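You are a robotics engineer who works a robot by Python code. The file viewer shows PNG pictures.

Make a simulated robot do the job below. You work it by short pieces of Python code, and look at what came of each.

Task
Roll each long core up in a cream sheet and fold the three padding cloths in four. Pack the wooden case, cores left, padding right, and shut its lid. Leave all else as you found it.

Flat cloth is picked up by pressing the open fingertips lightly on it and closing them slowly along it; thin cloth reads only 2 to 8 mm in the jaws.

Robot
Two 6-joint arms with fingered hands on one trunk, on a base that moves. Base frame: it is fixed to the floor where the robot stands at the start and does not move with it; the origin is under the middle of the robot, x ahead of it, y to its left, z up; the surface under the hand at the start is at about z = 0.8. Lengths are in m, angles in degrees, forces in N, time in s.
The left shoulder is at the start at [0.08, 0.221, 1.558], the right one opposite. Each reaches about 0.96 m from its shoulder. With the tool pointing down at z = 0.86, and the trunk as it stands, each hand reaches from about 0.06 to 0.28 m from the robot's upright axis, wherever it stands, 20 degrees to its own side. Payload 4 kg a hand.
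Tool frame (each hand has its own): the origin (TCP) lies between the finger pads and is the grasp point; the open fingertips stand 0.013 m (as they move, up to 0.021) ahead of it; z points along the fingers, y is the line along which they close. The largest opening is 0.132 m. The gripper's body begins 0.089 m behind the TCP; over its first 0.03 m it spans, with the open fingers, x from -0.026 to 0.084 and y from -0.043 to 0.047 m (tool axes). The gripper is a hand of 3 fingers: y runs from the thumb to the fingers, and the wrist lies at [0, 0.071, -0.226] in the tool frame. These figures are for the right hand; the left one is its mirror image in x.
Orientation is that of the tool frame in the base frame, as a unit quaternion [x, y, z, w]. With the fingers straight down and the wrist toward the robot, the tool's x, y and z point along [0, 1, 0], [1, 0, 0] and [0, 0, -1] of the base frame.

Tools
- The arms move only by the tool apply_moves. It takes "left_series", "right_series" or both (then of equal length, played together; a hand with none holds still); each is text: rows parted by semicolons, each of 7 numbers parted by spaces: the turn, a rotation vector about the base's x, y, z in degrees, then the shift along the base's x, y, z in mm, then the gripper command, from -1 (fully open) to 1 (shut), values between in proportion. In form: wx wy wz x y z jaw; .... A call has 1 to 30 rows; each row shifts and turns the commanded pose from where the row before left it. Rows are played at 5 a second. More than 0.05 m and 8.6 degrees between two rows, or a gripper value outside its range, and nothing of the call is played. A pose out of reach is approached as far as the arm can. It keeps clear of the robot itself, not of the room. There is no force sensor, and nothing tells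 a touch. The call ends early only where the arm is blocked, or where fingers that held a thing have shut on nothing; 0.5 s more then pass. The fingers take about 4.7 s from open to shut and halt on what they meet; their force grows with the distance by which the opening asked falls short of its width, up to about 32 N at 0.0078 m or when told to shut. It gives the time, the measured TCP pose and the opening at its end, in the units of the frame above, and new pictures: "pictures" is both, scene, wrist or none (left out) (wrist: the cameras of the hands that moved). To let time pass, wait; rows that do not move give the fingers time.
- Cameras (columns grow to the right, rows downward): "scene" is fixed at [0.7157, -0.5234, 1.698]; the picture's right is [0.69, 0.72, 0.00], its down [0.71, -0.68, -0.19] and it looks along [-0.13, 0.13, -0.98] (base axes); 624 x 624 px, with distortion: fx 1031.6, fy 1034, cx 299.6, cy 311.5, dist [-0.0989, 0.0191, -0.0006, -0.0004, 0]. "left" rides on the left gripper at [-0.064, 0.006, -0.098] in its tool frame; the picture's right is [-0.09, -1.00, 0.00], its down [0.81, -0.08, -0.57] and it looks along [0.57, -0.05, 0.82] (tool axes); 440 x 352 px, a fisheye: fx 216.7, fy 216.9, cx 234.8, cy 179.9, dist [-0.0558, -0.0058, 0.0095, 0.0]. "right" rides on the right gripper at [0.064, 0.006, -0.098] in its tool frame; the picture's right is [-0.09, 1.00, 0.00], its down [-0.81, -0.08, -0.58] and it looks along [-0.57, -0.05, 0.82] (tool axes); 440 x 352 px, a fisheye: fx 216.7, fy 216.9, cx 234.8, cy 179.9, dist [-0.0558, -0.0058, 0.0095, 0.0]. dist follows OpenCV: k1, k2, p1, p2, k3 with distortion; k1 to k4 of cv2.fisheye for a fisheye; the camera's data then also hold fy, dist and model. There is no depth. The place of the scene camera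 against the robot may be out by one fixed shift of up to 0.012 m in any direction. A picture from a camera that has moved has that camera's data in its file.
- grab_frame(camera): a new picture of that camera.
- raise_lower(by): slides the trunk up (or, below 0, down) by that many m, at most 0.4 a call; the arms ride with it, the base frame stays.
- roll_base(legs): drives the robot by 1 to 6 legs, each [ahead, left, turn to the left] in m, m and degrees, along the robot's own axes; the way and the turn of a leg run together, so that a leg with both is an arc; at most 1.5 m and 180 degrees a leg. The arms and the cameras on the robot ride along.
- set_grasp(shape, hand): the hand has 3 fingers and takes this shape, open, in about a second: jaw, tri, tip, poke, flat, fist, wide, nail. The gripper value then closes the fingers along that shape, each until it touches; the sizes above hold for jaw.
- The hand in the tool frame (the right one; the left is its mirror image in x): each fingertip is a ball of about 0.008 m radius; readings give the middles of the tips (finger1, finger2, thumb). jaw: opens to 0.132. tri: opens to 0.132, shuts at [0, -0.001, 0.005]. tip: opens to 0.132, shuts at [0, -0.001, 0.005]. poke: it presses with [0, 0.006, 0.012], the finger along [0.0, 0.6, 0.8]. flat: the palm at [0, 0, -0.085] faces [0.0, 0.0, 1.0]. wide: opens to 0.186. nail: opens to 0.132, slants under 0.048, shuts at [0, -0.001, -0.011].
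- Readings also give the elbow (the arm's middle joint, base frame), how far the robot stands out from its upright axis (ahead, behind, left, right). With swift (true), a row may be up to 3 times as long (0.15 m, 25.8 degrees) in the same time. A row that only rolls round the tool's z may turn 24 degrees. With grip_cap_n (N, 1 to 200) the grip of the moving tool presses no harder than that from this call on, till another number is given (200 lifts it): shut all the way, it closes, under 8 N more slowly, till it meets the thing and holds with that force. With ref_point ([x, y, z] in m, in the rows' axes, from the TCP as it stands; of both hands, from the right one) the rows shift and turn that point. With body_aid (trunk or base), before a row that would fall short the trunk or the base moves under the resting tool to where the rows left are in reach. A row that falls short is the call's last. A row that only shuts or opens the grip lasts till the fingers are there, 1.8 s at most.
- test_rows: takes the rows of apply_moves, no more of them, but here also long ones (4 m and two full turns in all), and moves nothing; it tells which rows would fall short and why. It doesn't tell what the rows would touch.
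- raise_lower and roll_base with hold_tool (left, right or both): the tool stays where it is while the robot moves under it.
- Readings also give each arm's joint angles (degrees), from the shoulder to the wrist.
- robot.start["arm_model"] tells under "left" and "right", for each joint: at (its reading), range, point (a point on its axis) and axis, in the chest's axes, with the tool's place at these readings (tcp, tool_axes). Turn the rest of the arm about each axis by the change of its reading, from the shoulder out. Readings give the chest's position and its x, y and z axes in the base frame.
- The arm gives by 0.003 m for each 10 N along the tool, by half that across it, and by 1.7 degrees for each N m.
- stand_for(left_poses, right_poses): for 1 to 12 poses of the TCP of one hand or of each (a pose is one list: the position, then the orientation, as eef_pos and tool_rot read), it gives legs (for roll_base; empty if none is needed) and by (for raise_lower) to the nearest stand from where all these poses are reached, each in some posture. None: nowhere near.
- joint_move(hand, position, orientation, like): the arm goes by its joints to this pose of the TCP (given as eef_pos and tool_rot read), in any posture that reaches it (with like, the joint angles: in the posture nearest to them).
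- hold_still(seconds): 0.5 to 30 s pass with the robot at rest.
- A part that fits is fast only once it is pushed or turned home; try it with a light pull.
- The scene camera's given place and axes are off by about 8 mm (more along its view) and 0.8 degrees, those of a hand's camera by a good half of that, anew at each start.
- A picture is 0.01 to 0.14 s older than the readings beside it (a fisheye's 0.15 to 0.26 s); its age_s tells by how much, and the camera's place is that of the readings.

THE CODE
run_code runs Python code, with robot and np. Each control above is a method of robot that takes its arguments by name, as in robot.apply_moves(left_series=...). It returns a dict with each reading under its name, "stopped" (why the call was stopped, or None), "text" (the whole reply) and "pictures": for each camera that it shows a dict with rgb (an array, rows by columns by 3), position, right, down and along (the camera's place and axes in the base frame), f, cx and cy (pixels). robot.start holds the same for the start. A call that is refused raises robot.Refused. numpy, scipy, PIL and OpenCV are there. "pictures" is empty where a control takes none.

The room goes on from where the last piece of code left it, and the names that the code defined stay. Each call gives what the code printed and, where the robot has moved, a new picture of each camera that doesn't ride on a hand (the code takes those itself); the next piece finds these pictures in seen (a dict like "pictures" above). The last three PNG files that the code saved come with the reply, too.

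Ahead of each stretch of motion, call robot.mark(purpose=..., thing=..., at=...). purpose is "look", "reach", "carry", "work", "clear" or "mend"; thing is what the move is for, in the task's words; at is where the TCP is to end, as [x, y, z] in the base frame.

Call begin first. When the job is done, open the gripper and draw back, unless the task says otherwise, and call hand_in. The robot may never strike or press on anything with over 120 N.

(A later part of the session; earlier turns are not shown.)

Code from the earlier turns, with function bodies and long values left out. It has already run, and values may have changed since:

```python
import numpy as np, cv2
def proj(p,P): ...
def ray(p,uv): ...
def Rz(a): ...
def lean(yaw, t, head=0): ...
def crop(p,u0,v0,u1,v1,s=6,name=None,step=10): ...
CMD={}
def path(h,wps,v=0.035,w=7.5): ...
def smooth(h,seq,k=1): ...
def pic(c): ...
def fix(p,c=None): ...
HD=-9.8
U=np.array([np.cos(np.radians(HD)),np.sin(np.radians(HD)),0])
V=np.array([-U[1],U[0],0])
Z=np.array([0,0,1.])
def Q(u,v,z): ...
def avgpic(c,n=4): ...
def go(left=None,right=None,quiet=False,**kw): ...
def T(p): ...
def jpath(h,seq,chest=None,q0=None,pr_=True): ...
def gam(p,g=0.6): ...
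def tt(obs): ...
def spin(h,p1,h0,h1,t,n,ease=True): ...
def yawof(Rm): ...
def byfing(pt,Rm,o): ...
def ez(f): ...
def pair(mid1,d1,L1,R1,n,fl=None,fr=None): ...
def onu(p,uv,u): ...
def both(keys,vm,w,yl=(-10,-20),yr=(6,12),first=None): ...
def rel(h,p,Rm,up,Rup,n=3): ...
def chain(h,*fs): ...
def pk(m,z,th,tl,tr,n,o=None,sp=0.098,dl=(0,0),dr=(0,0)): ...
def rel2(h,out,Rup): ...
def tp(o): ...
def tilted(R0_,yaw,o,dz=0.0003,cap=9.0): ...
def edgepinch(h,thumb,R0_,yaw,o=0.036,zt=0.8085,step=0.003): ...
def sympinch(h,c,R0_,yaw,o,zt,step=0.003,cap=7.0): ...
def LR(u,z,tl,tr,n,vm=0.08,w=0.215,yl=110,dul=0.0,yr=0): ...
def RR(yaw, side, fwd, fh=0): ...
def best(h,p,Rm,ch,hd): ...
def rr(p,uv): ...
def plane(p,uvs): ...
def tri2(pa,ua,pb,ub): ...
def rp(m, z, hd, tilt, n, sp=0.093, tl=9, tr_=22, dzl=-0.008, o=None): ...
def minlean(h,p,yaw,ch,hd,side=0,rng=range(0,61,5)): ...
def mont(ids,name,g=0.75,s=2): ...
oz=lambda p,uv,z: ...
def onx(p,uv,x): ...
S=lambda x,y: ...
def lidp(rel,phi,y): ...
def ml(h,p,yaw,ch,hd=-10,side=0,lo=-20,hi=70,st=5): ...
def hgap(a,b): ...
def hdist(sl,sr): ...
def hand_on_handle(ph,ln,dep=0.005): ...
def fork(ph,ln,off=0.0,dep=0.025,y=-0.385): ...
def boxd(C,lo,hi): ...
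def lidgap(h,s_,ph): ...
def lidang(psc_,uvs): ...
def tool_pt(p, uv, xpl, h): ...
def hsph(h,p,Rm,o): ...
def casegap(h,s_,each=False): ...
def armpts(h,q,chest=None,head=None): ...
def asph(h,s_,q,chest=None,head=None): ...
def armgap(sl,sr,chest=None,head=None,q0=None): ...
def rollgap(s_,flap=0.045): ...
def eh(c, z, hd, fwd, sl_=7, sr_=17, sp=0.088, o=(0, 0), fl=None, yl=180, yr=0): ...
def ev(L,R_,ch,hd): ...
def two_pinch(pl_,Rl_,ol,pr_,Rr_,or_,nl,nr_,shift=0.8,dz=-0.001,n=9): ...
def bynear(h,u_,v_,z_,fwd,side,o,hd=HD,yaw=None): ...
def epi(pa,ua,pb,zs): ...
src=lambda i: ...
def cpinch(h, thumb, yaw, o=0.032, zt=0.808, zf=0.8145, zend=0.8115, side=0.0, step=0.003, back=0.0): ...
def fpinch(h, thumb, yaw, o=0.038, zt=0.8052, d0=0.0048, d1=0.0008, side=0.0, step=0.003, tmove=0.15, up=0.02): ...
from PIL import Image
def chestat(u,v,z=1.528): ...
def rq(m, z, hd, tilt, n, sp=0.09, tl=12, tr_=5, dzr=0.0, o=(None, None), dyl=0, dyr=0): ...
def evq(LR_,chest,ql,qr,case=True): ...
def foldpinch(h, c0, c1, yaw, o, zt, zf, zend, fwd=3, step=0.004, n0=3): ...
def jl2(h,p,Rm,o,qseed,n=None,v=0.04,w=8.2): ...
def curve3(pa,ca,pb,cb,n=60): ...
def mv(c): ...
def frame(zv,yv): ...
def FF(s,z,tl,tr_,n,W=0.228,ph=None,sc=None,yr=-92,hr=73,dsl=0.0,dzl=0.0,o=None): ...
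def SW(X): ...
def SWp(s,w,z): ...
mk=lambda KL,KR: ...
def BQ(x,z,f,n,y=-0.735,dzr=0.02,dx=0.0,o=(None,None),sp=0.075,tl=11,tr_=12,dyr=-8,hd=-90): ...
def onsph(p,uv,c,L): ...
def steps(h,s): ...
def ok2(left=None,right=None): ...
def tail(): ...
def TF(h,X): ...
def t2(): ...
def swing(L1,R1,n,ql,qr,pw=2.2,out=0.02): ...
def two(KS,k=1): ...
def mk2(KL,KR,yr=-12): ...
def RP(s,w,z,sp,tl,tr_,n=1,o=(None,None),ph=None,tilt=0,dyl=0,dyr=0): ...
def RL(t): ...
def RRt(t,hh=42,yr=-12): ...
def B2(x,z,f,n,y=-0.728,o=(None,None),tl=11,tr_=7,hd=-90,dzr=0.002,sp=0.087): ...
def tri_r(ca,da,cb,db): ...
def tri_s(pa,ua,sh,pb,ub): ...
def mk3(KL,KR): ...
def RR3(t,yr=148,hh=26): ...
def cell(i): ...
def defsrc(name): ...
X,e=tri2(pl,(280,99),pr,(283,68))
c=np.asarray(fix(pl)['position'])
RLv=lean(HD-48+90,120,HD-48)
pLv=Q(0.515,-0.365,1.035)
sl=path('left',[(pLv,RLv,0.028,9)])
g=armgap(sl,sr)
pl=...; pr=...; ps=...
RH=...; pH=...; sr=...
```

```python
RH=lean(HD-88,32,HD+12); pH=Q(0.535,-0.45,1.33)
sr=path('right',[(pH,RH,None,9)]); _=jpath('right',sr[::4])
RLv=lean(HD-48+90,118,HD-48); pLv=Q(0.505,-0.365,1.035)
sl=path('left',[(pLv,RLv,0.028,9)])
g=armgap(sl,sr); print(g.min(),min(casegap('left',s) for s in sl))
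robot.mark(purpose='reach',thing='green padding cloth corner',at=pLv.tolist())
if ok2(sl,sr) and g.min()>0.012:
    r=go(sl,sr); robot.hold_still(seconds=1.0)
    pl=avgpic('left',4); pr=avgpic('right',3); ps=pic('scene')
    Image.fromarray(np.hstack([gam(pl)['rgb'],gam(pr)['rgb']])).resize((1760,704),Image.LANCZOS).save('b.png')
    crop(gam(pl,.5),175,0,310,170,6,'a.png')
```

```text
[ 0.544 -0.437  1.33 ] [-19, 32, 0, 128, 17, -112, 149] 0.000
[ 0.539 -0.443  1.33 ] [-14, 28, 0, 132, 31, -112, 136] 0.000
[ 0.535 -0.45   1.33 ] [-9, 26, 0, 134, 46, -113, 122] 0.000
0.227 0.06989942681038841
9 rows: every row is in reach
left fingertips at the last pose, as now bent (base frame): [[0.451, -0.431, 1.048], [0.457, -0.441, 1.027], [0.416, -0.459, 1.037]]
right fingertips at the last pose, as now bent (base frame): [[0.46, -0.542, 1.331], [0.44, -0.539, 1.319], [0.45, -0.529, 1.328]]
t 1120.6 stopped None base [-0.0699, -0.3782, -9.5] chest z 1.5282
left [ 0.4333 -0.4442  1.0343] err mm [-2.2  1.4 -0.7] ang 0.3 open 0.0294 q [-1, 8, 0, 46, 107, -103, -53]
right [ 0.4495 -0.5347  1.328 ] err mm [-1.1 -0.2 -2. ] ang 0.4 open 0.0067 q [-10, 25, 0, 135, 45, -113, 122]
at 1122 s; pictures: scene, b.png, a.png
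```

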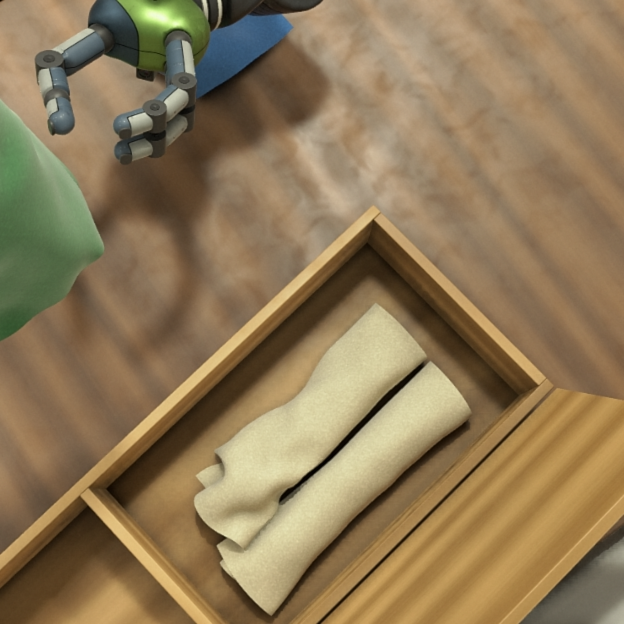

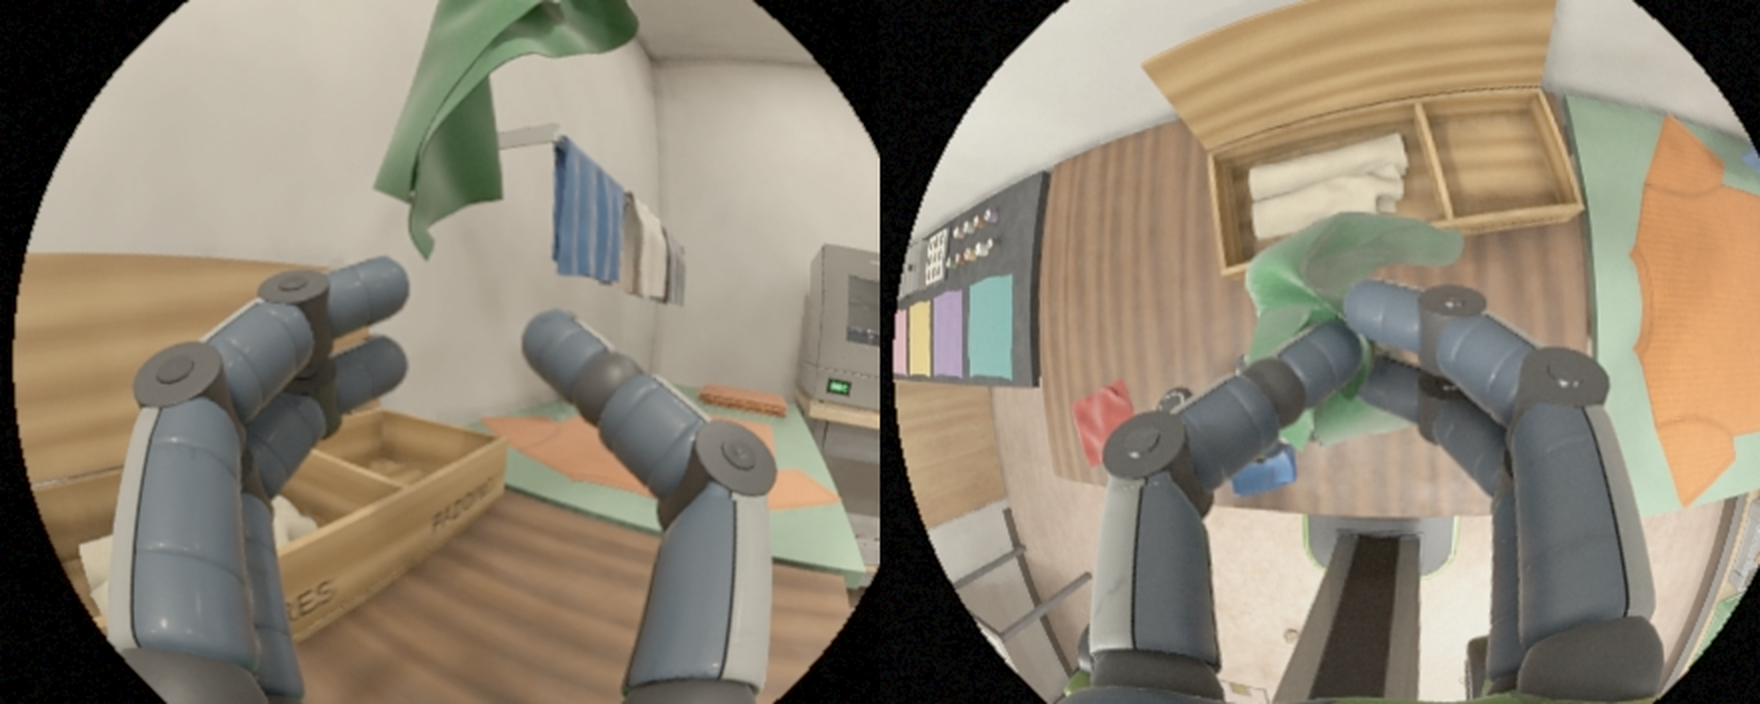

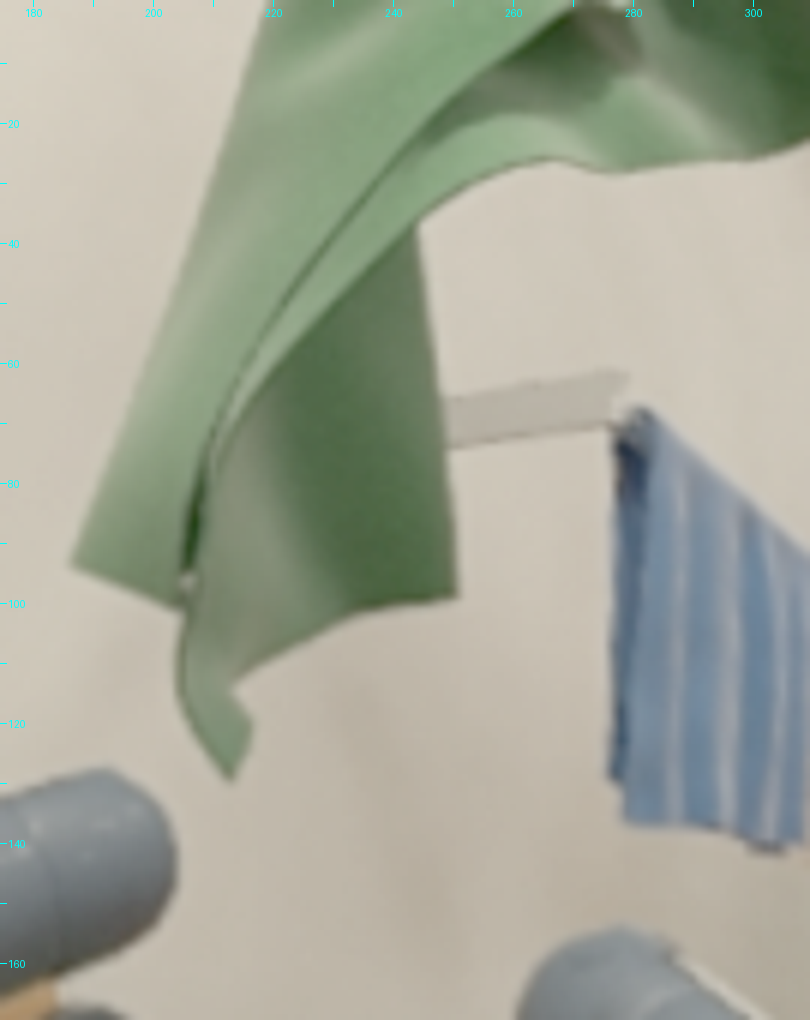

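```python
PLa=pl; c=np.asarray(fix(pl)['position']); d=ray(pl,(213,130))[0]; g=CMD['right'][0]
for t in (0.15,0.17,0.19,0.21,0.24): Y=c+t*d; print('  ',T(Y).round(3),'grip',round(float(np.linalg.norm(Y-g)),3),proj(ps,Y).round(0),proj(pr,Y).round(0),TF('left',Y))
RLv=lean(HD-46+90,128,HD-46); pLv=Q(0.545,-0.385,1.03)
sl=path('left',[(pLv,RLv,0.026,5)]); _=jpath('left',sl[-1:]); print(min(casegap('left',s) for s in sl))
```

```text
[ 0.54  -0.385  1.06 ] grip 0.278 [ 93. 166.] [220. 165.] [[-0.0041  0.0126  0.0451]]
   [ 0.554 -0.399  1.062] grip 0.274 [ 85. 194.] [227. 157.] [[0.0035 0.0139 0.0636]]
   [ 0.568 -0.412  1.064] grip 0.271 [ 78. 223.] [234. 148.] [[0.011  0.0152 0.082 ]]
   [ 0.583 -0.426  1.066] grip 0.269 [ 71. 252.] [242. 140.] [[0.0186 0.0166 0.1005]]
   [ 0.604 -0.447  1.069] grip 0.27 [ 59. 296.] [253. 127.] [[0.0299 0.0186 0.1282]]
[ 0.545 -0.385  1.03 ] [-7, 29, 0, 6, 111, -111, -78] 0.037
0.03186050657640116
at 1122 s; pictures: none, as the robot has not moved
```

```python
g0=CMD['right'][0].copy()
pH=Q(0.498,-0.435,1.325); sr=path('right',[(pH,lean(HD-88,32,HD+12),None,7)]); _=jpath('right',sr[-1:])
RLv=lean(HD-46+90,125,HD-46); pLv=Q(0.503,-0.368,1.035)
sl=path('left',[(pLv,RLv,0.026,7)]); _=jpath('left',sl[-1:]); print(min(casegap('left',s) for s in sl))
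robot.mark(purpose='reach',thing='green padding cloth corner',at=pLv.tolist())
if ok2(sl,sr):
    r=go(sl,sr); robot.hold_still(seconds=1.0)
    pl=avgpic('left',4); pr=avgpic('right',3); ps=pic('scene')
    crop(gam(pl,.5),175,0,310,190,5,'a.png')
```

```text
[ 0.498 -0.435  1.325] [-13, 22, 0, 140, 43, -114, 125] 0.000
[ 0.503 -0.368  1.035] [-4, 17, 0, 26, 110, -107, -68] 0.000
0.046371725384663276
7 rows: every row is in reach
left fingertips at the last pose, as now bent (base frame): [[0.448, -0.432, 1.048], [0.456, -0.444, 1.028], [0.414, -0.462, 1.037]]
right fingertips at the last pose, as now bent (base frame): [[0.426, -0.521, 1.326], [0.406, -0.518, 1.314], [0.417, -0.508, 1.323]]
t 1124.5 stopped None base [-0.0699, -0.3782, -9.5] chest z 1.5282
left [ 0.4314 -0.4475  1.0346] err mm [-1.6  0.7 -0.4] ang 0.3 open 0.0247 q [-4, 15, 0, 30, 110, -107, -67]
right [ 0.4158 -0.5138  1.3229] err mm [-0.9 -0.4 -2.1] ang 0.4 open 0.0067 q [-14, 22, 0, 141, 43, -114, 125]
at 1126 s; pictures: scene, a.png
```

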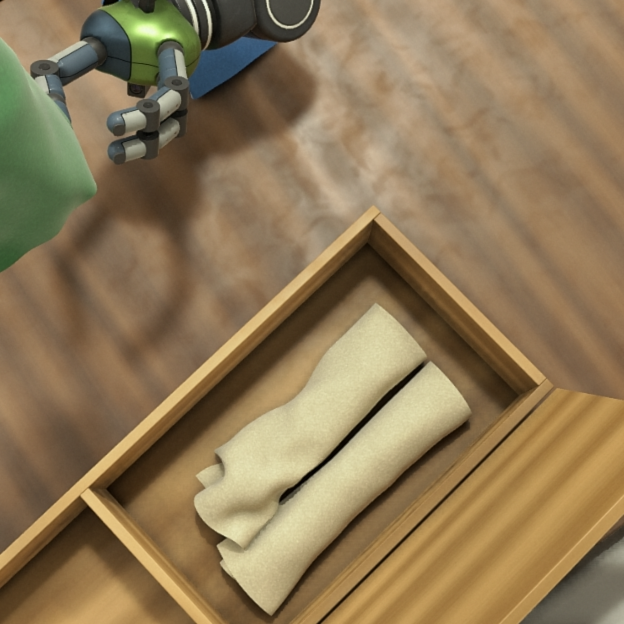

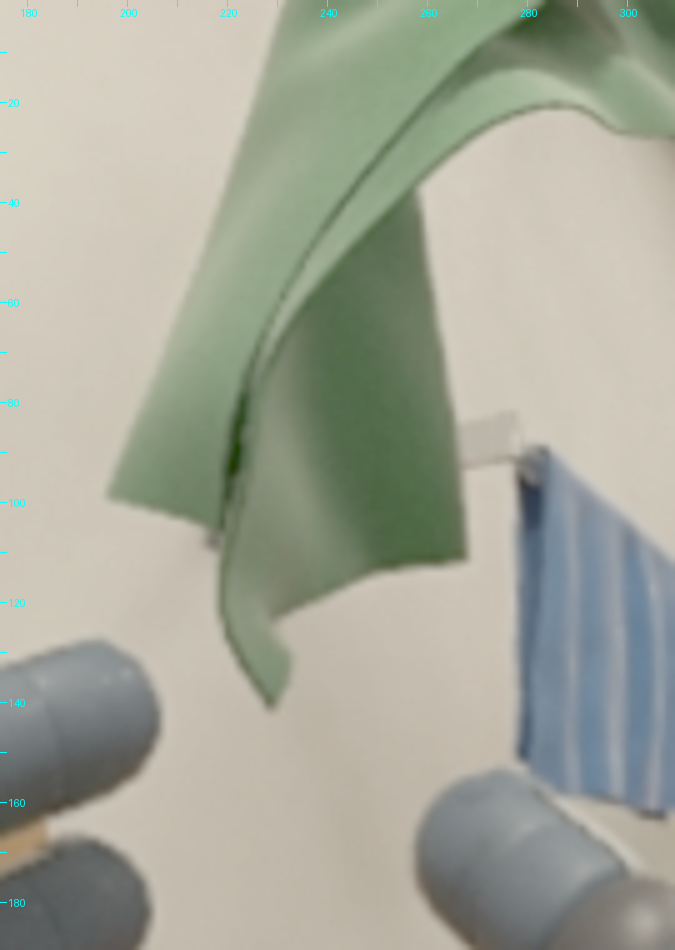

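```python
sh=CMD['right'][0]-g0
for nm,ua,ub in [('corner',(213,130),(228.5,141.5)),('kink',(212.5,113.5),(228,124)),('closed',(250.7,99.3),(268,111.5)),('leftpt',(186,94),(195.5,98.5)),('edge',(204,112),(218,121))]:
    X,e=tri_s(PLa,ua,sh,pl,ub); print(nm,T(X).round(3),round(e,4),TF('left',X),round(float(np.linalg.norm(X-CMD['right'][0])),3),proj(ps,X).round(0))
```

```text
corner [ 0.541 -0.407  1.06 ] 0.0006 [[0.0103 0.0005 0.0589]] 0.27 [ 65. 186.]
kink [ 0.552 -0.415  1.078] 0.0006 [[0.0034 0.0025 0.08  ]] 0.253 [ 56. 197.]
closed [ 0.554 -0.479  1.11 ] 0.0004 [[ 0.005  -0.0409  0.1371]] 0.227 [-46. 243.]
leftpt [ 0.559 -0.384  1.093] 0.0008 [[-0.0188  0.0294  0.0748]] 0.245 [100. 173.]
edge [ 0.551 -0.403  1.078] 0.0002 [[-0.0013  0.0106  0.0726]] 0.255 [ 73. 187.]
at 1126 s; pictures: none, as the robot has not moved
```

```python
crop(gam(pl,.5),200,70,245,150,12,'a.png',step=5); crop(gam(PLa,.5),185,60,230,140,12,'b.png',step=5)
for ua,ub in [((205.5,98),(217,108)),((205,101),(217,109))]:
    X,e=tri_s(PLa,ua,sh,pl,ub); print(T(X).round(3),round(e,4),TF('left',X))
```

```text
[ 0.581 -0.429  1.102] 0.0005 [[0.0014 0.0142 0.119 ]]
[ 0.562 -0.411  1.092] 0.001 [[-0.0054  0.0125  0.0923]]
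at 1126 s; pictures: a.png, b.png
```

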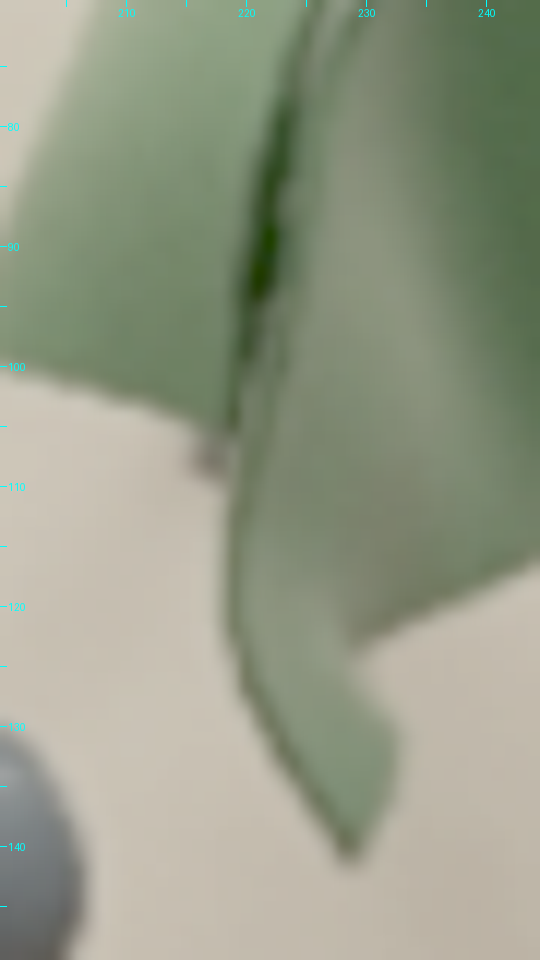

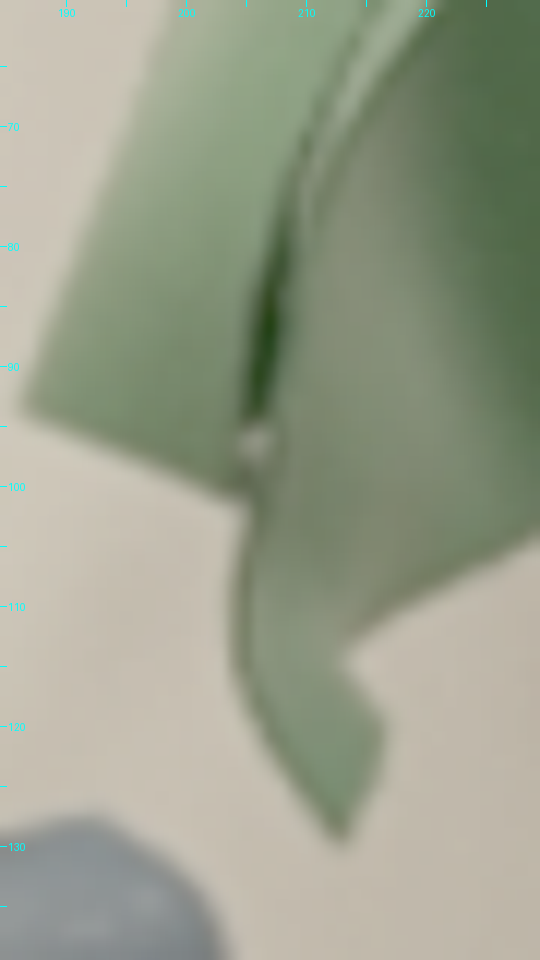

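```python
X,e=tri_s(PLa,(205,101.5),sh,pl,(218.5,105.5)); print(TF('left',X),e)
p,Rm,_=CMD['left']; dv=Rm@np.array([0.001,0.002,0.070])
dl=np.array([dv[0]*0.35,dv[1]*0.35,dv[2]*0.8]); dr=dl-dv
sl=path('left',[(p+dl,None,None,7)]); sr=path('right',[(CMD['right'][0]+dr,None,None,7)])
_=jpath('left',sl[-1:]); _=jpath('right',sr[-1:])
if ok2(sl,sr):
    r=go(sl,sr); robot.hold_still(seconds=0.6)
    pl=avgpic('left',4)
    crop(gam(pl,.5),170,70,300,220,6,'a.png')
```

```text
[[-0.0178  0.0098  0.06  ]] 0.0012722147112545327
[ 0.518 -0.382  1.066] [-6, 12, 0, 42, 114, -102, -59] 0.000
[ 0.471 -0.409  1.317] [-19, 19, 0, 143, 38, -113, 126] 0.000
7 rows: every row is in reach
left fingertips at the last pose, as now bent (base frame): [[0.459, -0.449, 1.079], [0.467, -0.461, 1.06], [0.427, -0.478, 1.069]]
right fingertips at the last pose, as now bent (base frame): [[0.404, -0.491, 1.318], [0.384, -0.488, 1.306], [0.394, -0.478, 1.315]]
t 1127.8 stopped None base [-0.0699, -0.3782, -9.5] chest z 1.5282
left [ 0.4434 -0.4626  1.0661] err mm [-1.6  2.  -0.4] ang 0.3 open 0.0247 q [-6, 10, 0, 44, 113, -102, -58]
right [ 0.3938 -0.484   1.3152] err mm [-0.7 -1.  -1.9] ang 0.3 open 0.0067 q [-20, 19, 0, 144, 37, -113, 127]
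at 1129 s; pictures: scene, a.png
```

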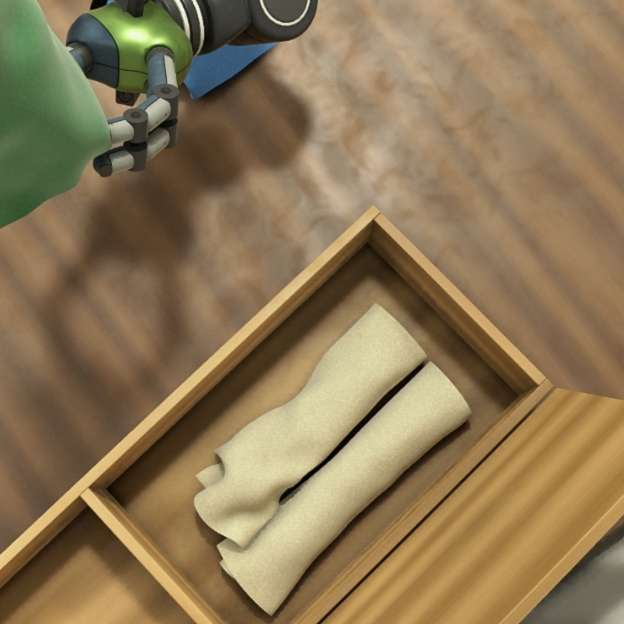

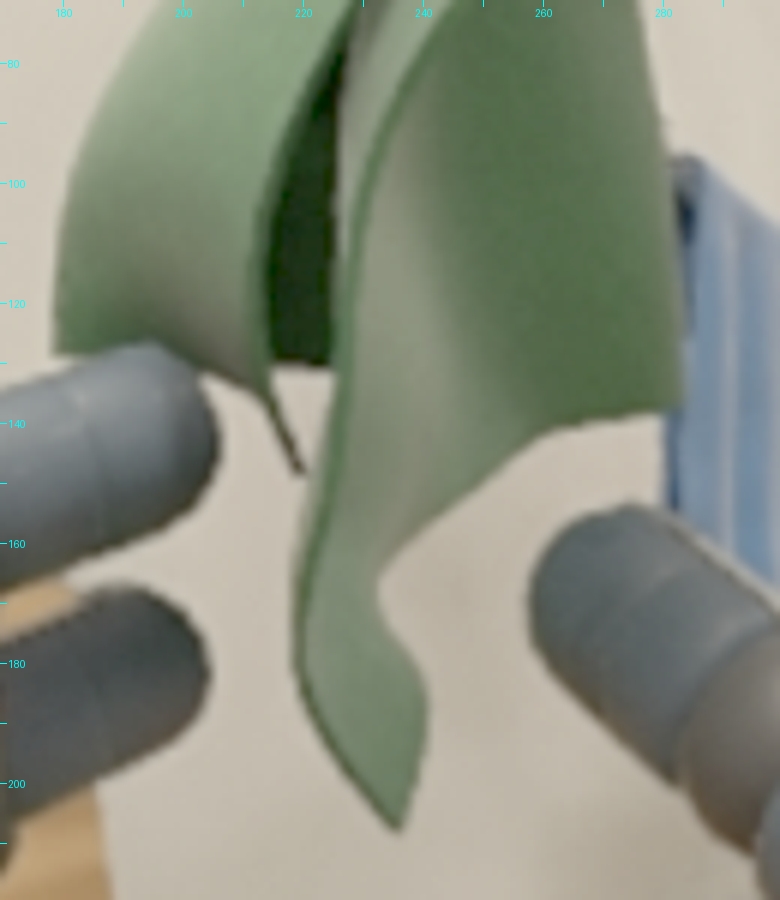

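```python
sh2=CMD['right'][0]-g0
for nm,ua,ub in [('corner',(213,130),(236,208)),('kink',(212.5,113.5),(232.5,167)),('otip',(205,101.5),(220,149)),('okink',(205,101.5),(213,135))]:
    X,e=tri_s(PLa,ua,sh2,pl,ub); print(nm,round(e,4),TF('left',X))
```

```text
corner 0.0005 [[ 0.0017 -0.0024 -0.025 ]]
kink 0.0013 [[-0.0022 -0.0002  0.0014]]
otip 0.0009 [[-0.0212  0.0063 -0.0161]]
okink 0.0014 [[0.0395 0.0193 0.1365]]
at 1129 s; pictures: none, as the robot has not moved
```

```python
p,Rm,_=CMD['left']; dv=Rm@np.array([-0.005,0.0,-0.002])
sl=path('left',[(p+dv,None,0.02,2),(None,None,0.0,4),(None,None,None,2)])
robot.mark(purpose='reach',thing='green padding cloth corner',at=(p+dv).tolist())
r=go(sl,None); pl=avgpic('left',3); crop(gam(pl,.5),170,70,300,230,6,'a.png')
```

```text
t 1131.4 stopped None base [-0.0699, -0.3782, -9.5] chest z 1.5282
left [ 0.4409 -0.4588  1.0692] err mm [-1.6  2.1 -0.2] ang 0.3 open 0.007 q [-5, 9, 0, 47, 113, -102, -57]
right [ 0.3938 -0.4841  1.3152] err mm [-0.7 -1.1 -1.9] ang 0.3 open 0.0067 q [-20, 19, 0, 144, 37, -113, 127]
at 1133 s; pictures: scene, a.png
```

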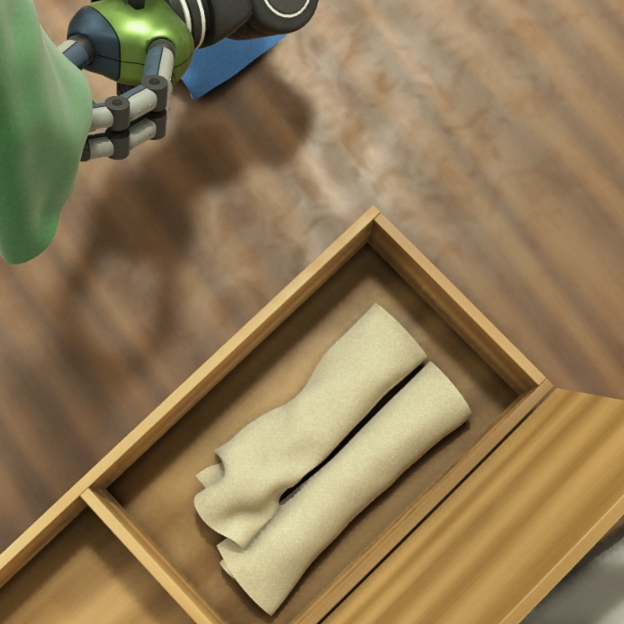

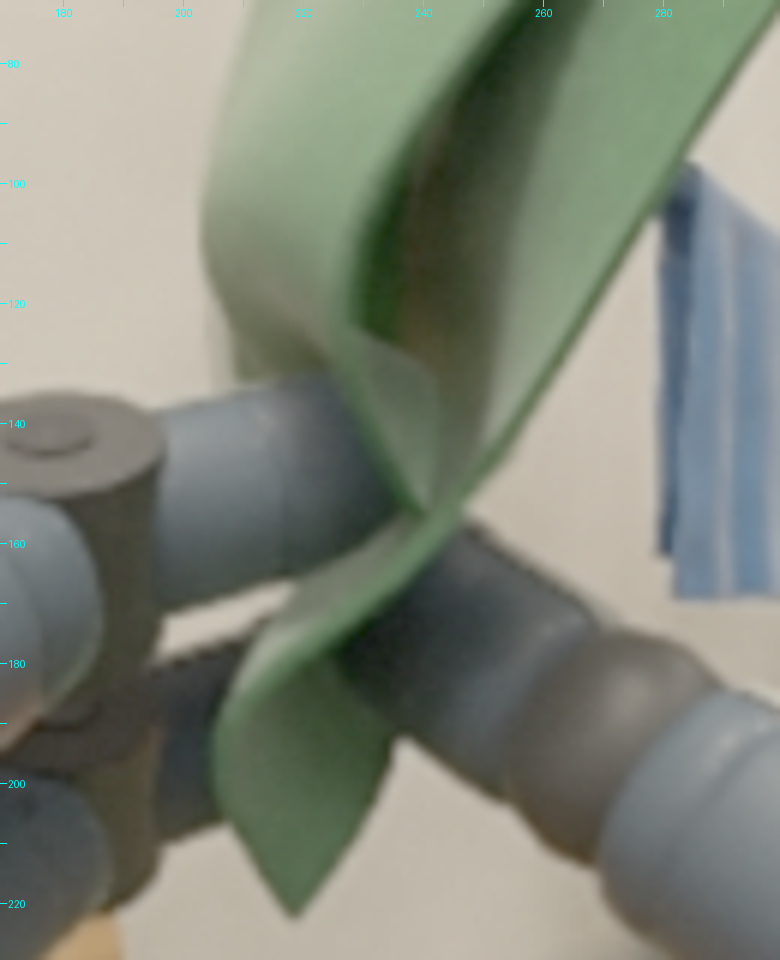

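```python
pl0,Rl0,_=CMD['left']; pr0,Rr0,_=CMD['right']
pL1=Q(0.525,-0.40,1.25); RL1=lean(HD-45,52,HD-25); pR1=Q(0.46,-0.60,1.16); RR1=lean(HD-62,55,HD+30)
n=18
sl0=path('left',[(pL1,RL1,None,n)]); sr0=path('right',[(pR1,RR1,None,n)])
d0=pr0-pl0; d1=pR1-pL1; sl=[];sr=[]
for i in range(n):
    f=(i+1)/n; g=f*f*(3-2*f); pL=pl0+(pL1-pl0)*g**1.3
    d=d0/np.linalg.norm(d0)*(1-g)+d1/np.linalg.norm(d1)*g; d=d/np.linalg.norm(d)*(np.linalg.norm(d0)*(1-g)+np.linalg.norm(d1)*g)
    sl.append((pL,sl0[i][1],0.0)); sr.append((pL+d,sr0[i][1],0.0))
_=jpath('left',sl[::4]+sl[-1:]); _=jpath('right',sr[::4]+sr[-1:]); g=armgap(sl,sr); print(g.min(),np.linalg.norm(d0),np.linalg.norm(d1))
robot.mark(purpose='work',thing='green padding cloth',at=pL1.tolist())
if ok2(sl,sr) and g.min()>0.012:
    r=go(sl,sr)
    pl=avgpic('left',2); pr=avgpic('right',2); ps=pic('scene')
    Image.fromarray(np.hstack([gam(pl)['rgb'],gam(pr)['rgb']])).resize((1760,704),Image.LANCZOS).save('b.png')
```

```text
[ 0.514 -0.379  1.07 ] [-4, 7, 0, 53, 108, -98, -54] 0.000
[ 0.516 -0.381  1.09 ] [0, -1, 0, 84, 82, -90, -38] 0.000
[ 0.519 -0.387  1.143] [-4, -2, 0, 110, 54, -94, -20] 0.000
[ 0.522 -0.395  1.207] [-15, 6, 0, 126, 26, -112, -8] 0.000
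[ 0.525 -0.4    1.248] [-30, 16, 0, 130, -10, -115, -17] 0.111
[ 0.525 -0.4    1.25 ] [-33, 18, 0, 129, -20, -115, -22] 0.122
[ 0.47  -0.411  1.317] [-18, 18, 0, 144, 39, -112, 125] 0.000
[ 0.455 -0.463  1.317] [-6, 13, 0, 147, 53, -113, 117] 0.018
[ 0.43  -0.581  1.256] [24, -2, 0, 147, 74, -115, 89] 0.005
[ 0.445 -0.611  1.167] [31, -9, 0, 133, 72, -115, 59] 0.000
[ 0.459 -0.601  1.16 ] [30, -9, 0, 128, 74, -114, 50] 0.000
[ 0.46 -0.6   1.16] [31, -8, 0, 128, 74, -115, 48] 0.000
0.169 0.2532966423115037 0.22874658467395745
18 rows: left hand would fall short: row 14, 15, 16, 17, 18 (row 14: joint 5 at its end (1 is at the shoulder); short by 0.007 m and 3.0 degrees; no clear posture reaches the last pose from here; it does with the base -0.2 m ahead and 0.0 to the left; it does with the tool turned by [-11.0, -10.0, -4.0] degrees about the base axes; with body_aid the robot looks for a place from which the rows are in reach)
right hand would fall short: row 4, 5, 6, 7, 8 (row 4: joint 3 at its end (1 is at the shoulder); short by 0.017 m and 2.0 degrees; another posture of the arm reaches the last pose; with body_aid the robot looks for a place from which the rows are in reach)
left fingertips at the last pose, as now bent (base frame): [[0.442, -0.495, 1.249], [0.46, -0.479, 1.256], [0.447, -0.48, 1.246]]
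right fingertips at the last pose, as now bent (base frame): [[0.361, -0.673, 1.166], [0.348, -0.677, 1.146],
at 1133 s; pictures: scene
```

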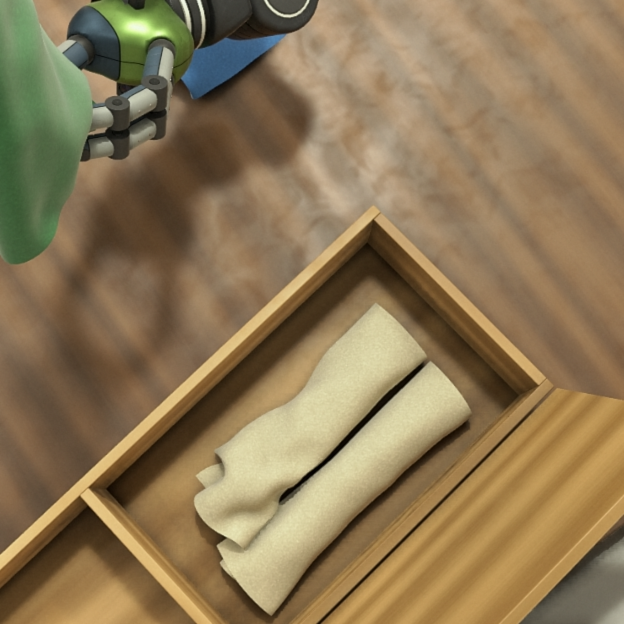

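```python
for u,v,z,yw,t,hh in [(0.525,-0.40,1.22,-45,62,-25),(0.525,-0.40,1.22,-45,62,-45),(0.55,-0.40,1.22,-45,62,-35),(0.55,-0.40,1.22,-45,55,-40),(0.55,-0.40,1.22,-30,55,-40),(0.55,-0.40,1.22,-45,70,-40),(0.55,-0.40,1.22,-60,65,-30),(0.55,-0.40,1.22,-60,65,-10),(0.55,-0.36,1.22,-60,55,-10)]:
    s=path('left',[(Q(u,v,z),lean(HD+yw,t,HD+hh),None,18)]); print(u,v,z,yw,t,hh,end=' '); _=jpath('left',s[-1:])
```

```text
0.525 -0.4 1.22 -45 62 -25 [ 0.525 -0.4    1.22 ] [-34, 7, 0, 130, -17, -114, -15] 0.000
0.525 -0.4 1.22 -45 62 -45 [ 0.525 -0.4    1.22 ] [-20, 9, 0, 128, 10, -115, -19] 0.011
0.55 -0.4 1.22 -45 62 -35 [ 0.55 -0.4   1.22] [-25, 10, 0, 126, -3, -113, -18] 0.000
0.55 -0.4 1.22 -45 55 -40 [ 0.55 -0.4   1.22] [-23, 15, 0, 123, 2, -115, -20] 0.056
0.55 -0.4 1.22 -30 55 -40 [ 0.55 -0.4   1.22] [-20, 16, 0, 122, 14, -115, -4] 0.069
0.55 -0.4 1.22 -45 70 -40 [ 0.55 -0.4   1.22] [-21, 6, 0, 127, 7, -103, -19] 0.000
0.55 -0.4 1.22 -60 65 -30 [ 0.55 -0.4   1.22] [-31, 7, 0, 127, -20, -104, -28] 0.000
0.55 -0.4 1.22 -60 65 -10 [ 0.55 -0.4   1.22] [-43, 10, 0, 120, -47, -108, -25] 0.000
0.55 -0.36 1.22 -60 55 -10 [ 0.55 -0.36  1.22] [-36, 12, 0, 123, -44, -115, -36] 0.015
at 1133 s; pictures: none, as the robot has not moved
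```

```python
def arc2(pL1,RL1,pR1,RR1,n,pwl=1.3,bulge=0.0):
    pl0,Rl0,_=CMD['left']; pr0,Rr0,_=CMD['right']
    sl0=path('left',[(pL1,RL1,None,n)]); sr0=path('right',[(pR1,RR1,None,n)])
    d0=pr0-pl0; d1=pR1-pL1; sl=[];sr=[]
    for i in range(n):
        f=(i+1)/n; g=f*f*(3-2*f); pL=pl0+(pL1-pl0)*g**pwl
        d=d0/np.linalg.norm(d0)*(1-g)+d1/np.linalg.norm(d1)*g+bulge*np.sin(np.pi*f**0.6)*U; d=d/np.linalg.norm(d)*(np.linalg.norm(d0)*(1-g)+np.linalg.norm(d1)*g)
        sl.append((pL,sl0[i][1],0.0)); sr.append((pL+d,sr0[i][1],0.0))
    return sl,sr
pL1=Q(0.55,-0.40,1.22); RL1=lean(HD-40,66,HD-33); pR1=Q(0.50,-0.61,1.14); RR1=lean(HD-62,58,HD+28)
sl,sr=arc2(pL1,RL1,pR1,RR1,18,bulge=0.14)
_=jpath('left',sl[::4]+sl[-1:]); _=jpath('right',sr[::3]+sr[-1:]); g=armgap(sl,sr); print(g.min())
robot.mark(purpose='work',thing='green padding cloth',at=pL1.tolist())
if ok2(sl,sr) and g.min()>0.012:
    r=go(sl,sr)
    pl=avgpic('left',2); pr=avgpic('right',2); ps=pic('scene')
    Image.fromarray(np.hstack([gam(pl)['rgb'],gam(pr)['rgb']])).resize((1760,704),Image.LANCZOS).save('b.png')
```

```text
[ 0.515 -0.379  1.07 ] [-4, 8, 0, 52, 109, -98, -55] 0.000
[ 0.519 -0.381  1.087] [0, -1, 0, 80, 87, -87, -43] 0.000
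[ 0.529 -0.387  1.131] [-3, -4, 0, 104, 62, -85, -28] 0.000
[ 0.542 -0.395  1.184] [-10, 0, 0, 120, 35, -93, -14] 0.000
[ 0.55  -0.4    1.218] [-22, 7, 0, 127, 7, -106, -12] 0.000
[ 0.55 -0.4   1.22] [-25, 8, 0, 127, -1, -108, -13] 0.000
[ 0.489 -0.411  1.319] [-17, 20, 0, 141, 40, -111, 123] 0.000
[ 0.504 -0.445  1.321] [-9, 19, 0, 141, 48, -110, 115] 0.000
[ 0.504 -0.527  1.304] [8, 13, 0, 141, 63, -111, 102] 0.000
[ 0.499 -0.613  1.223] [25, 3, 0, 133, 71, -112, 75] 0.000
[ 0.501 -0.624  1.155] [29, -3, 0, 124, 70, -110, 55] 0.000
[ 0.503 -0.613  1.14 ] [28, -5, 0, 120, 71, -109, 45] 0.000
[ 0.5  -0.61  1.14] [29, -5, 0, 120, 72, -110, 41] 0.000
0.183
18 rows: every row is in reach
left fingertips at the last pose, as now bent (base frame): [[0.467, -0.499, 1.223], [0.484, -0.482, 1.225], [0.472, -0.485, 1.216]]
right fingertips at the last pose, as now bent (base frame): [[0.397, -0.69, 1.147], [0.385, -0.694, 1.126], [0.386, -0.681, 1.138]]
t 1137.3 stopped None base [-0.0699, -0.3782, -9.5] chest z 1.5282
left [ 0.4723 -0.4865  1.2203] err mm [-1.6  1.3  0.3] ang 0.3 open 0.0023 q [-25, 6, 0, 129, -1, -109, -13]
right [ 0.387  -0.688   1.1378] err mm [-1.9 -1.8 -2.2] ang 0.3 open 0.0066 q [30, -7, 0, 121, 72, -110, 40]
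at 1137 s; pictures: scene, b.png
```

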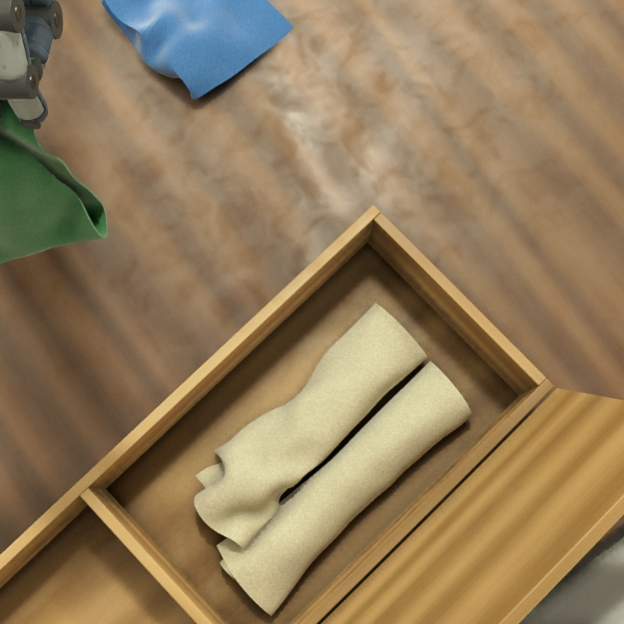

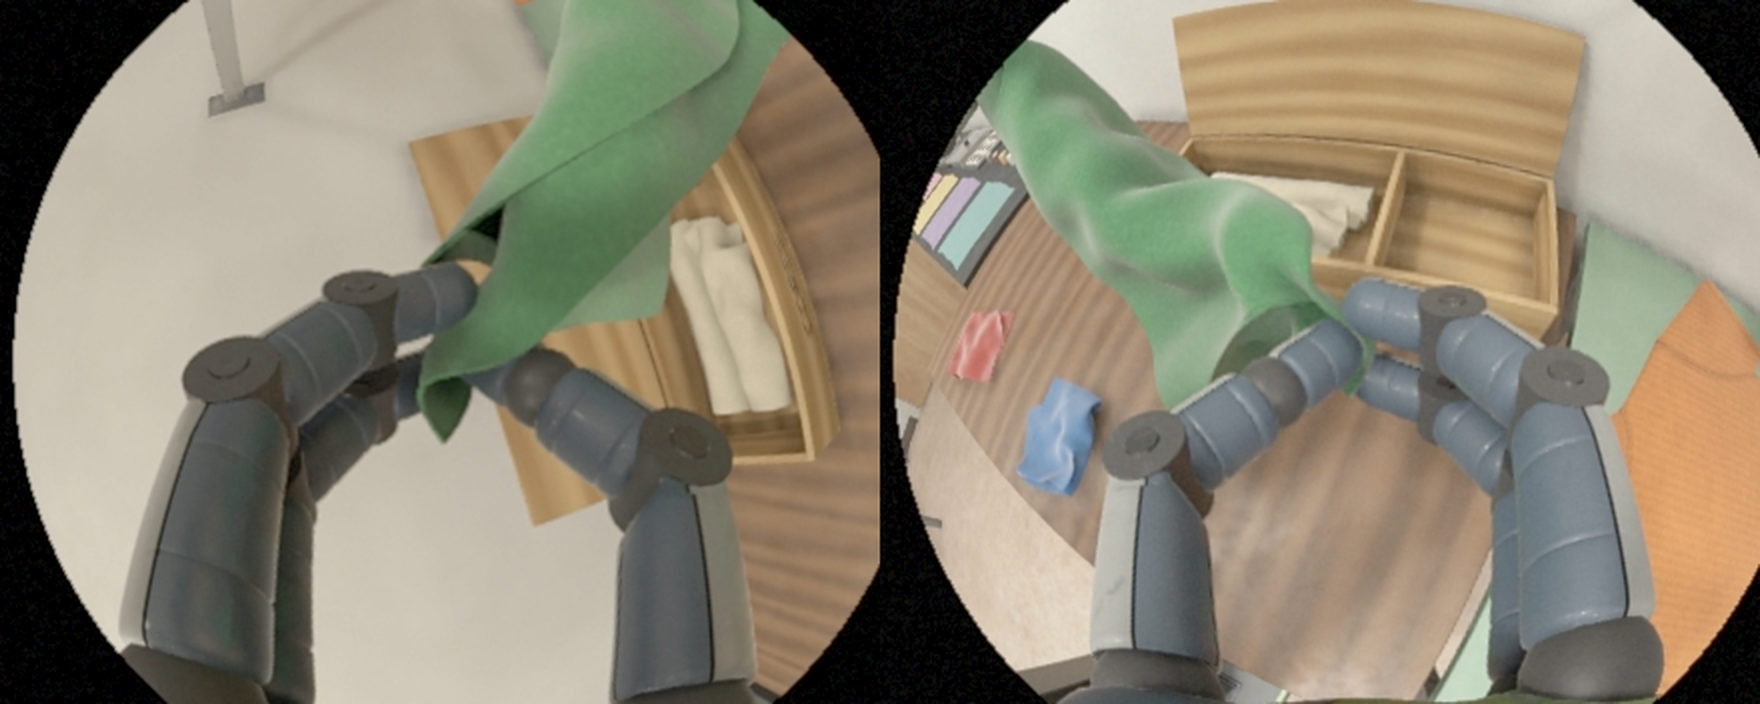

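```python
pR=Q(0.43,-0.58,1.03); RRv=lean(HD+40-90,82,HD+40)
p=CMD['right'][0]
sr=smooth('right',path('right',[(p+Q(0.0,0.025,0)-Q(0,0,0)-0.02*Z,None,0.0,2),(p+0.03*V-0.035*Z,None,0.035,4),(p-0.03*U+0.0*V-0.06*Z,lean(HD-56,68,HD+34),0.04,3),(pR,RRv,0.035,5)]),1)
_=jpath('right',sr[::4]+sr[-1:])
robot.mark(purpose='clear',thing='green padding cloth',at=pR.tolist())
if ok2(None,sr):
    r=go(None,sr); robot.hold_still(seconds=1.5)
    pl=avgpic('left',2); pr=avgpic('right',3); ps=pic('scene')
    Image.fromarray(np.hstack([gam(pl)['rgb'],gam(pr)['rgb']])).resize((1760,704),Image.LANCZOS).save('b.png')
```

```text
[ 0.5   -0.597  1.13 ] [27, -7, 0, 119, 71, -107, 40] 0.000
[ 0.5   -0.581  1.109] [24, -9, 0, 118, 69, -104, 37] 0.000
[ 0.47  -0.606  1.08 ] [34, -10, 0, 108, 75, -112, 17] 0.000
[ 0.438 -0.586  1.04 ] [37, -12, 0, 96, 78, -115, -3] 0.000
[ 0.43 -0.58  1.03] [37, -12, 0, 93, 78, -115, -8] 0.005
14 rows: right hand would fall short: row 14 (row 14: joint 5 at its end (1 is at the shoulder); short by 0.007 m and 2.0 degrees; the last pose is in reach with the trunk moved by 0.05 m; with body_aid the robot looks for a place from which the rows are in reach)
right fingertips at the last pose, as now bent (base frame): [[0.33, -0.648, 1.039], [0.327, -0.65, 1.016], [0.321, -0.64, 1.028]]
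at 1137 s; pictures: scene
```

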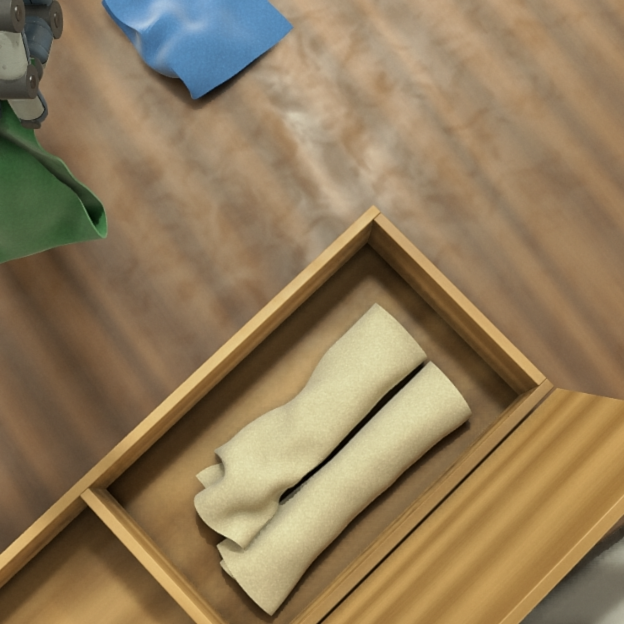

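```python
pR=Q(0.455,-0.575,1.03); RRv=lean(HD+40-90,78,HD+40)
p=CMD['right'][0]
sr=smooth('right',path('right',[(p+0.025*V-0.02*Z,None,0.0,2),(p+0.03*V-0.035*Z,None,0.035,4),(p-0.025*U+0.005*V-0.06*Z,lean(HD-56,67,HD+34),0.04,3),(pR,RRv,0.035,5)]),1)
robot.mark(purpose='clear',thing='green padding cloth',at=pR.tolist())
if ok2(None,sr):
    r=go(None,sr); robot.hold_still(seconds=1.5)
    pl=avgpic('left',2); pr=avgpic('right',3); ps=pic('scene')
    Image.fromarray(np.hstack([gam(pl)['rgb'],gam(pr)['rgb']])).resize((1760,704),Image.LANCZOS).save('b.png')
```

```text
14 rows: every row is in reach
right fingertips at the last pose, as now bent (base frame): [[0.356, -0.647, 1.039], [0.352, -0.65, 1.016], [0.347, -0.639, 1.028]]
t 1141.4 stopped None base [-0.0699, -0.3782, -9.5] chest z 1.5283
left [ 0.4722 -0.4863  1.2202] err mm [-1.7  1.5  0.2] ang 0.3 open 0.0023 q [-25, 6, 0, 129, -1, -109, -13]
right [ 0.3491 -0.6454  1.0281] err mm [-1.4 -1.3 -1.9] ang 0.4 open 0.0348 q [34, -11, 0, 95, 77, -112, -4]
at 1146 s; pictures: scene, b.png
```

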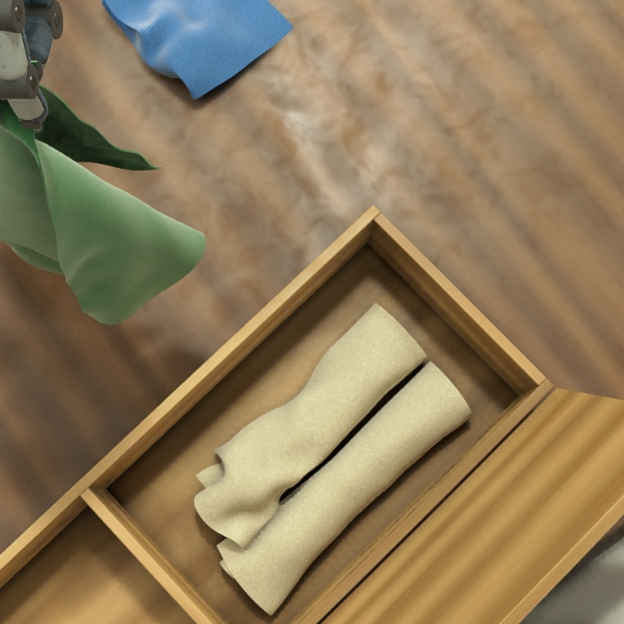

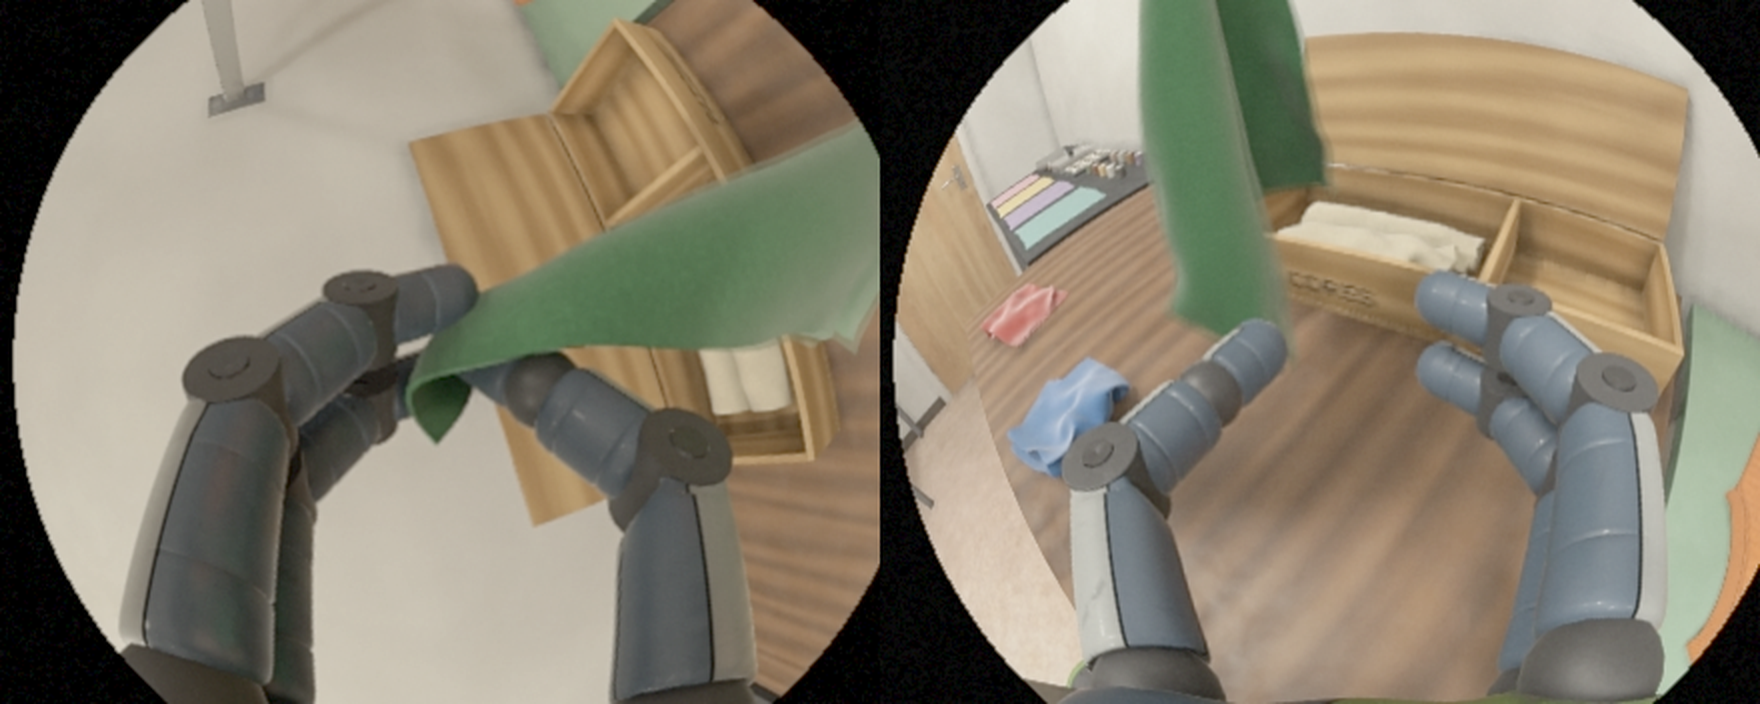

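```python
robot.hold_still(seconds=2.0)
pl=avgpic('left',2); pr=avgpic('right',3); ps=pic('scene')
crop(gam(pr,.55),110,0,250,200,5,'a.png'); crop(gam(ps,.6),0,60,240,340,4,'c.png',step=20)
g=CMD['left'][0]
for uv in [(160,168),(205,240),(110,322)]:
    print(uv)
    for z in (0.88,0.94,0.98,1.02,1.06): Y=oz(ps,uv,z); print('  ',T(Y).round(3),round(float(np.linalg.norm(Y-g)),3),proj(pr,Y).round(0))
```

```text
(160, 168)
   [ 0.501 -0.336  0.88 ] 0.349 [154. 163.]
   [ 0.522 -0.341  0.94 ] 0.288 [154. 130.]
   [ 0.537 -0.343  0.98 ] 0.247 [154. 105.]
   [ 0.551 -0.346  1.02 ] 0.207 [156.  79.]
   [ 0.566 -0.349  1.06 ] 0.169 [159.  53.]
(205, 240)
   [ 0.574 -0.339  0.88 ] 0.346 [184. 141.]
   [ 0.59  -0.343  0.94 ] 0.289 [184. 111.]
   [ 0.601 -0.346  0.98 ] 0.251 [185.  89.]
   [ 0.612 -0.348  1.02 ] 0.216 [186.  66.]
   [ 0.622 -0.351  1.06 ] 0.182 [188.  43.]
(110, 322)
   [ 0.588 -0.44   0.88 ] 0.344 [229. 155.]
   [ 0.603 -0.436  0.94 ] 0.287 [229. 119.]
   [ 0.613 -0.434  0.98 ] 0.25 [229.  94.]
   [ 0.623 -0.432  1.02 ] 0.215 [230.  67.]
   [ 0.633 -0.43   1.06 ] 0.183 [230.  41.]
at 1153 s; pictures: scene, a.png, c.png
```

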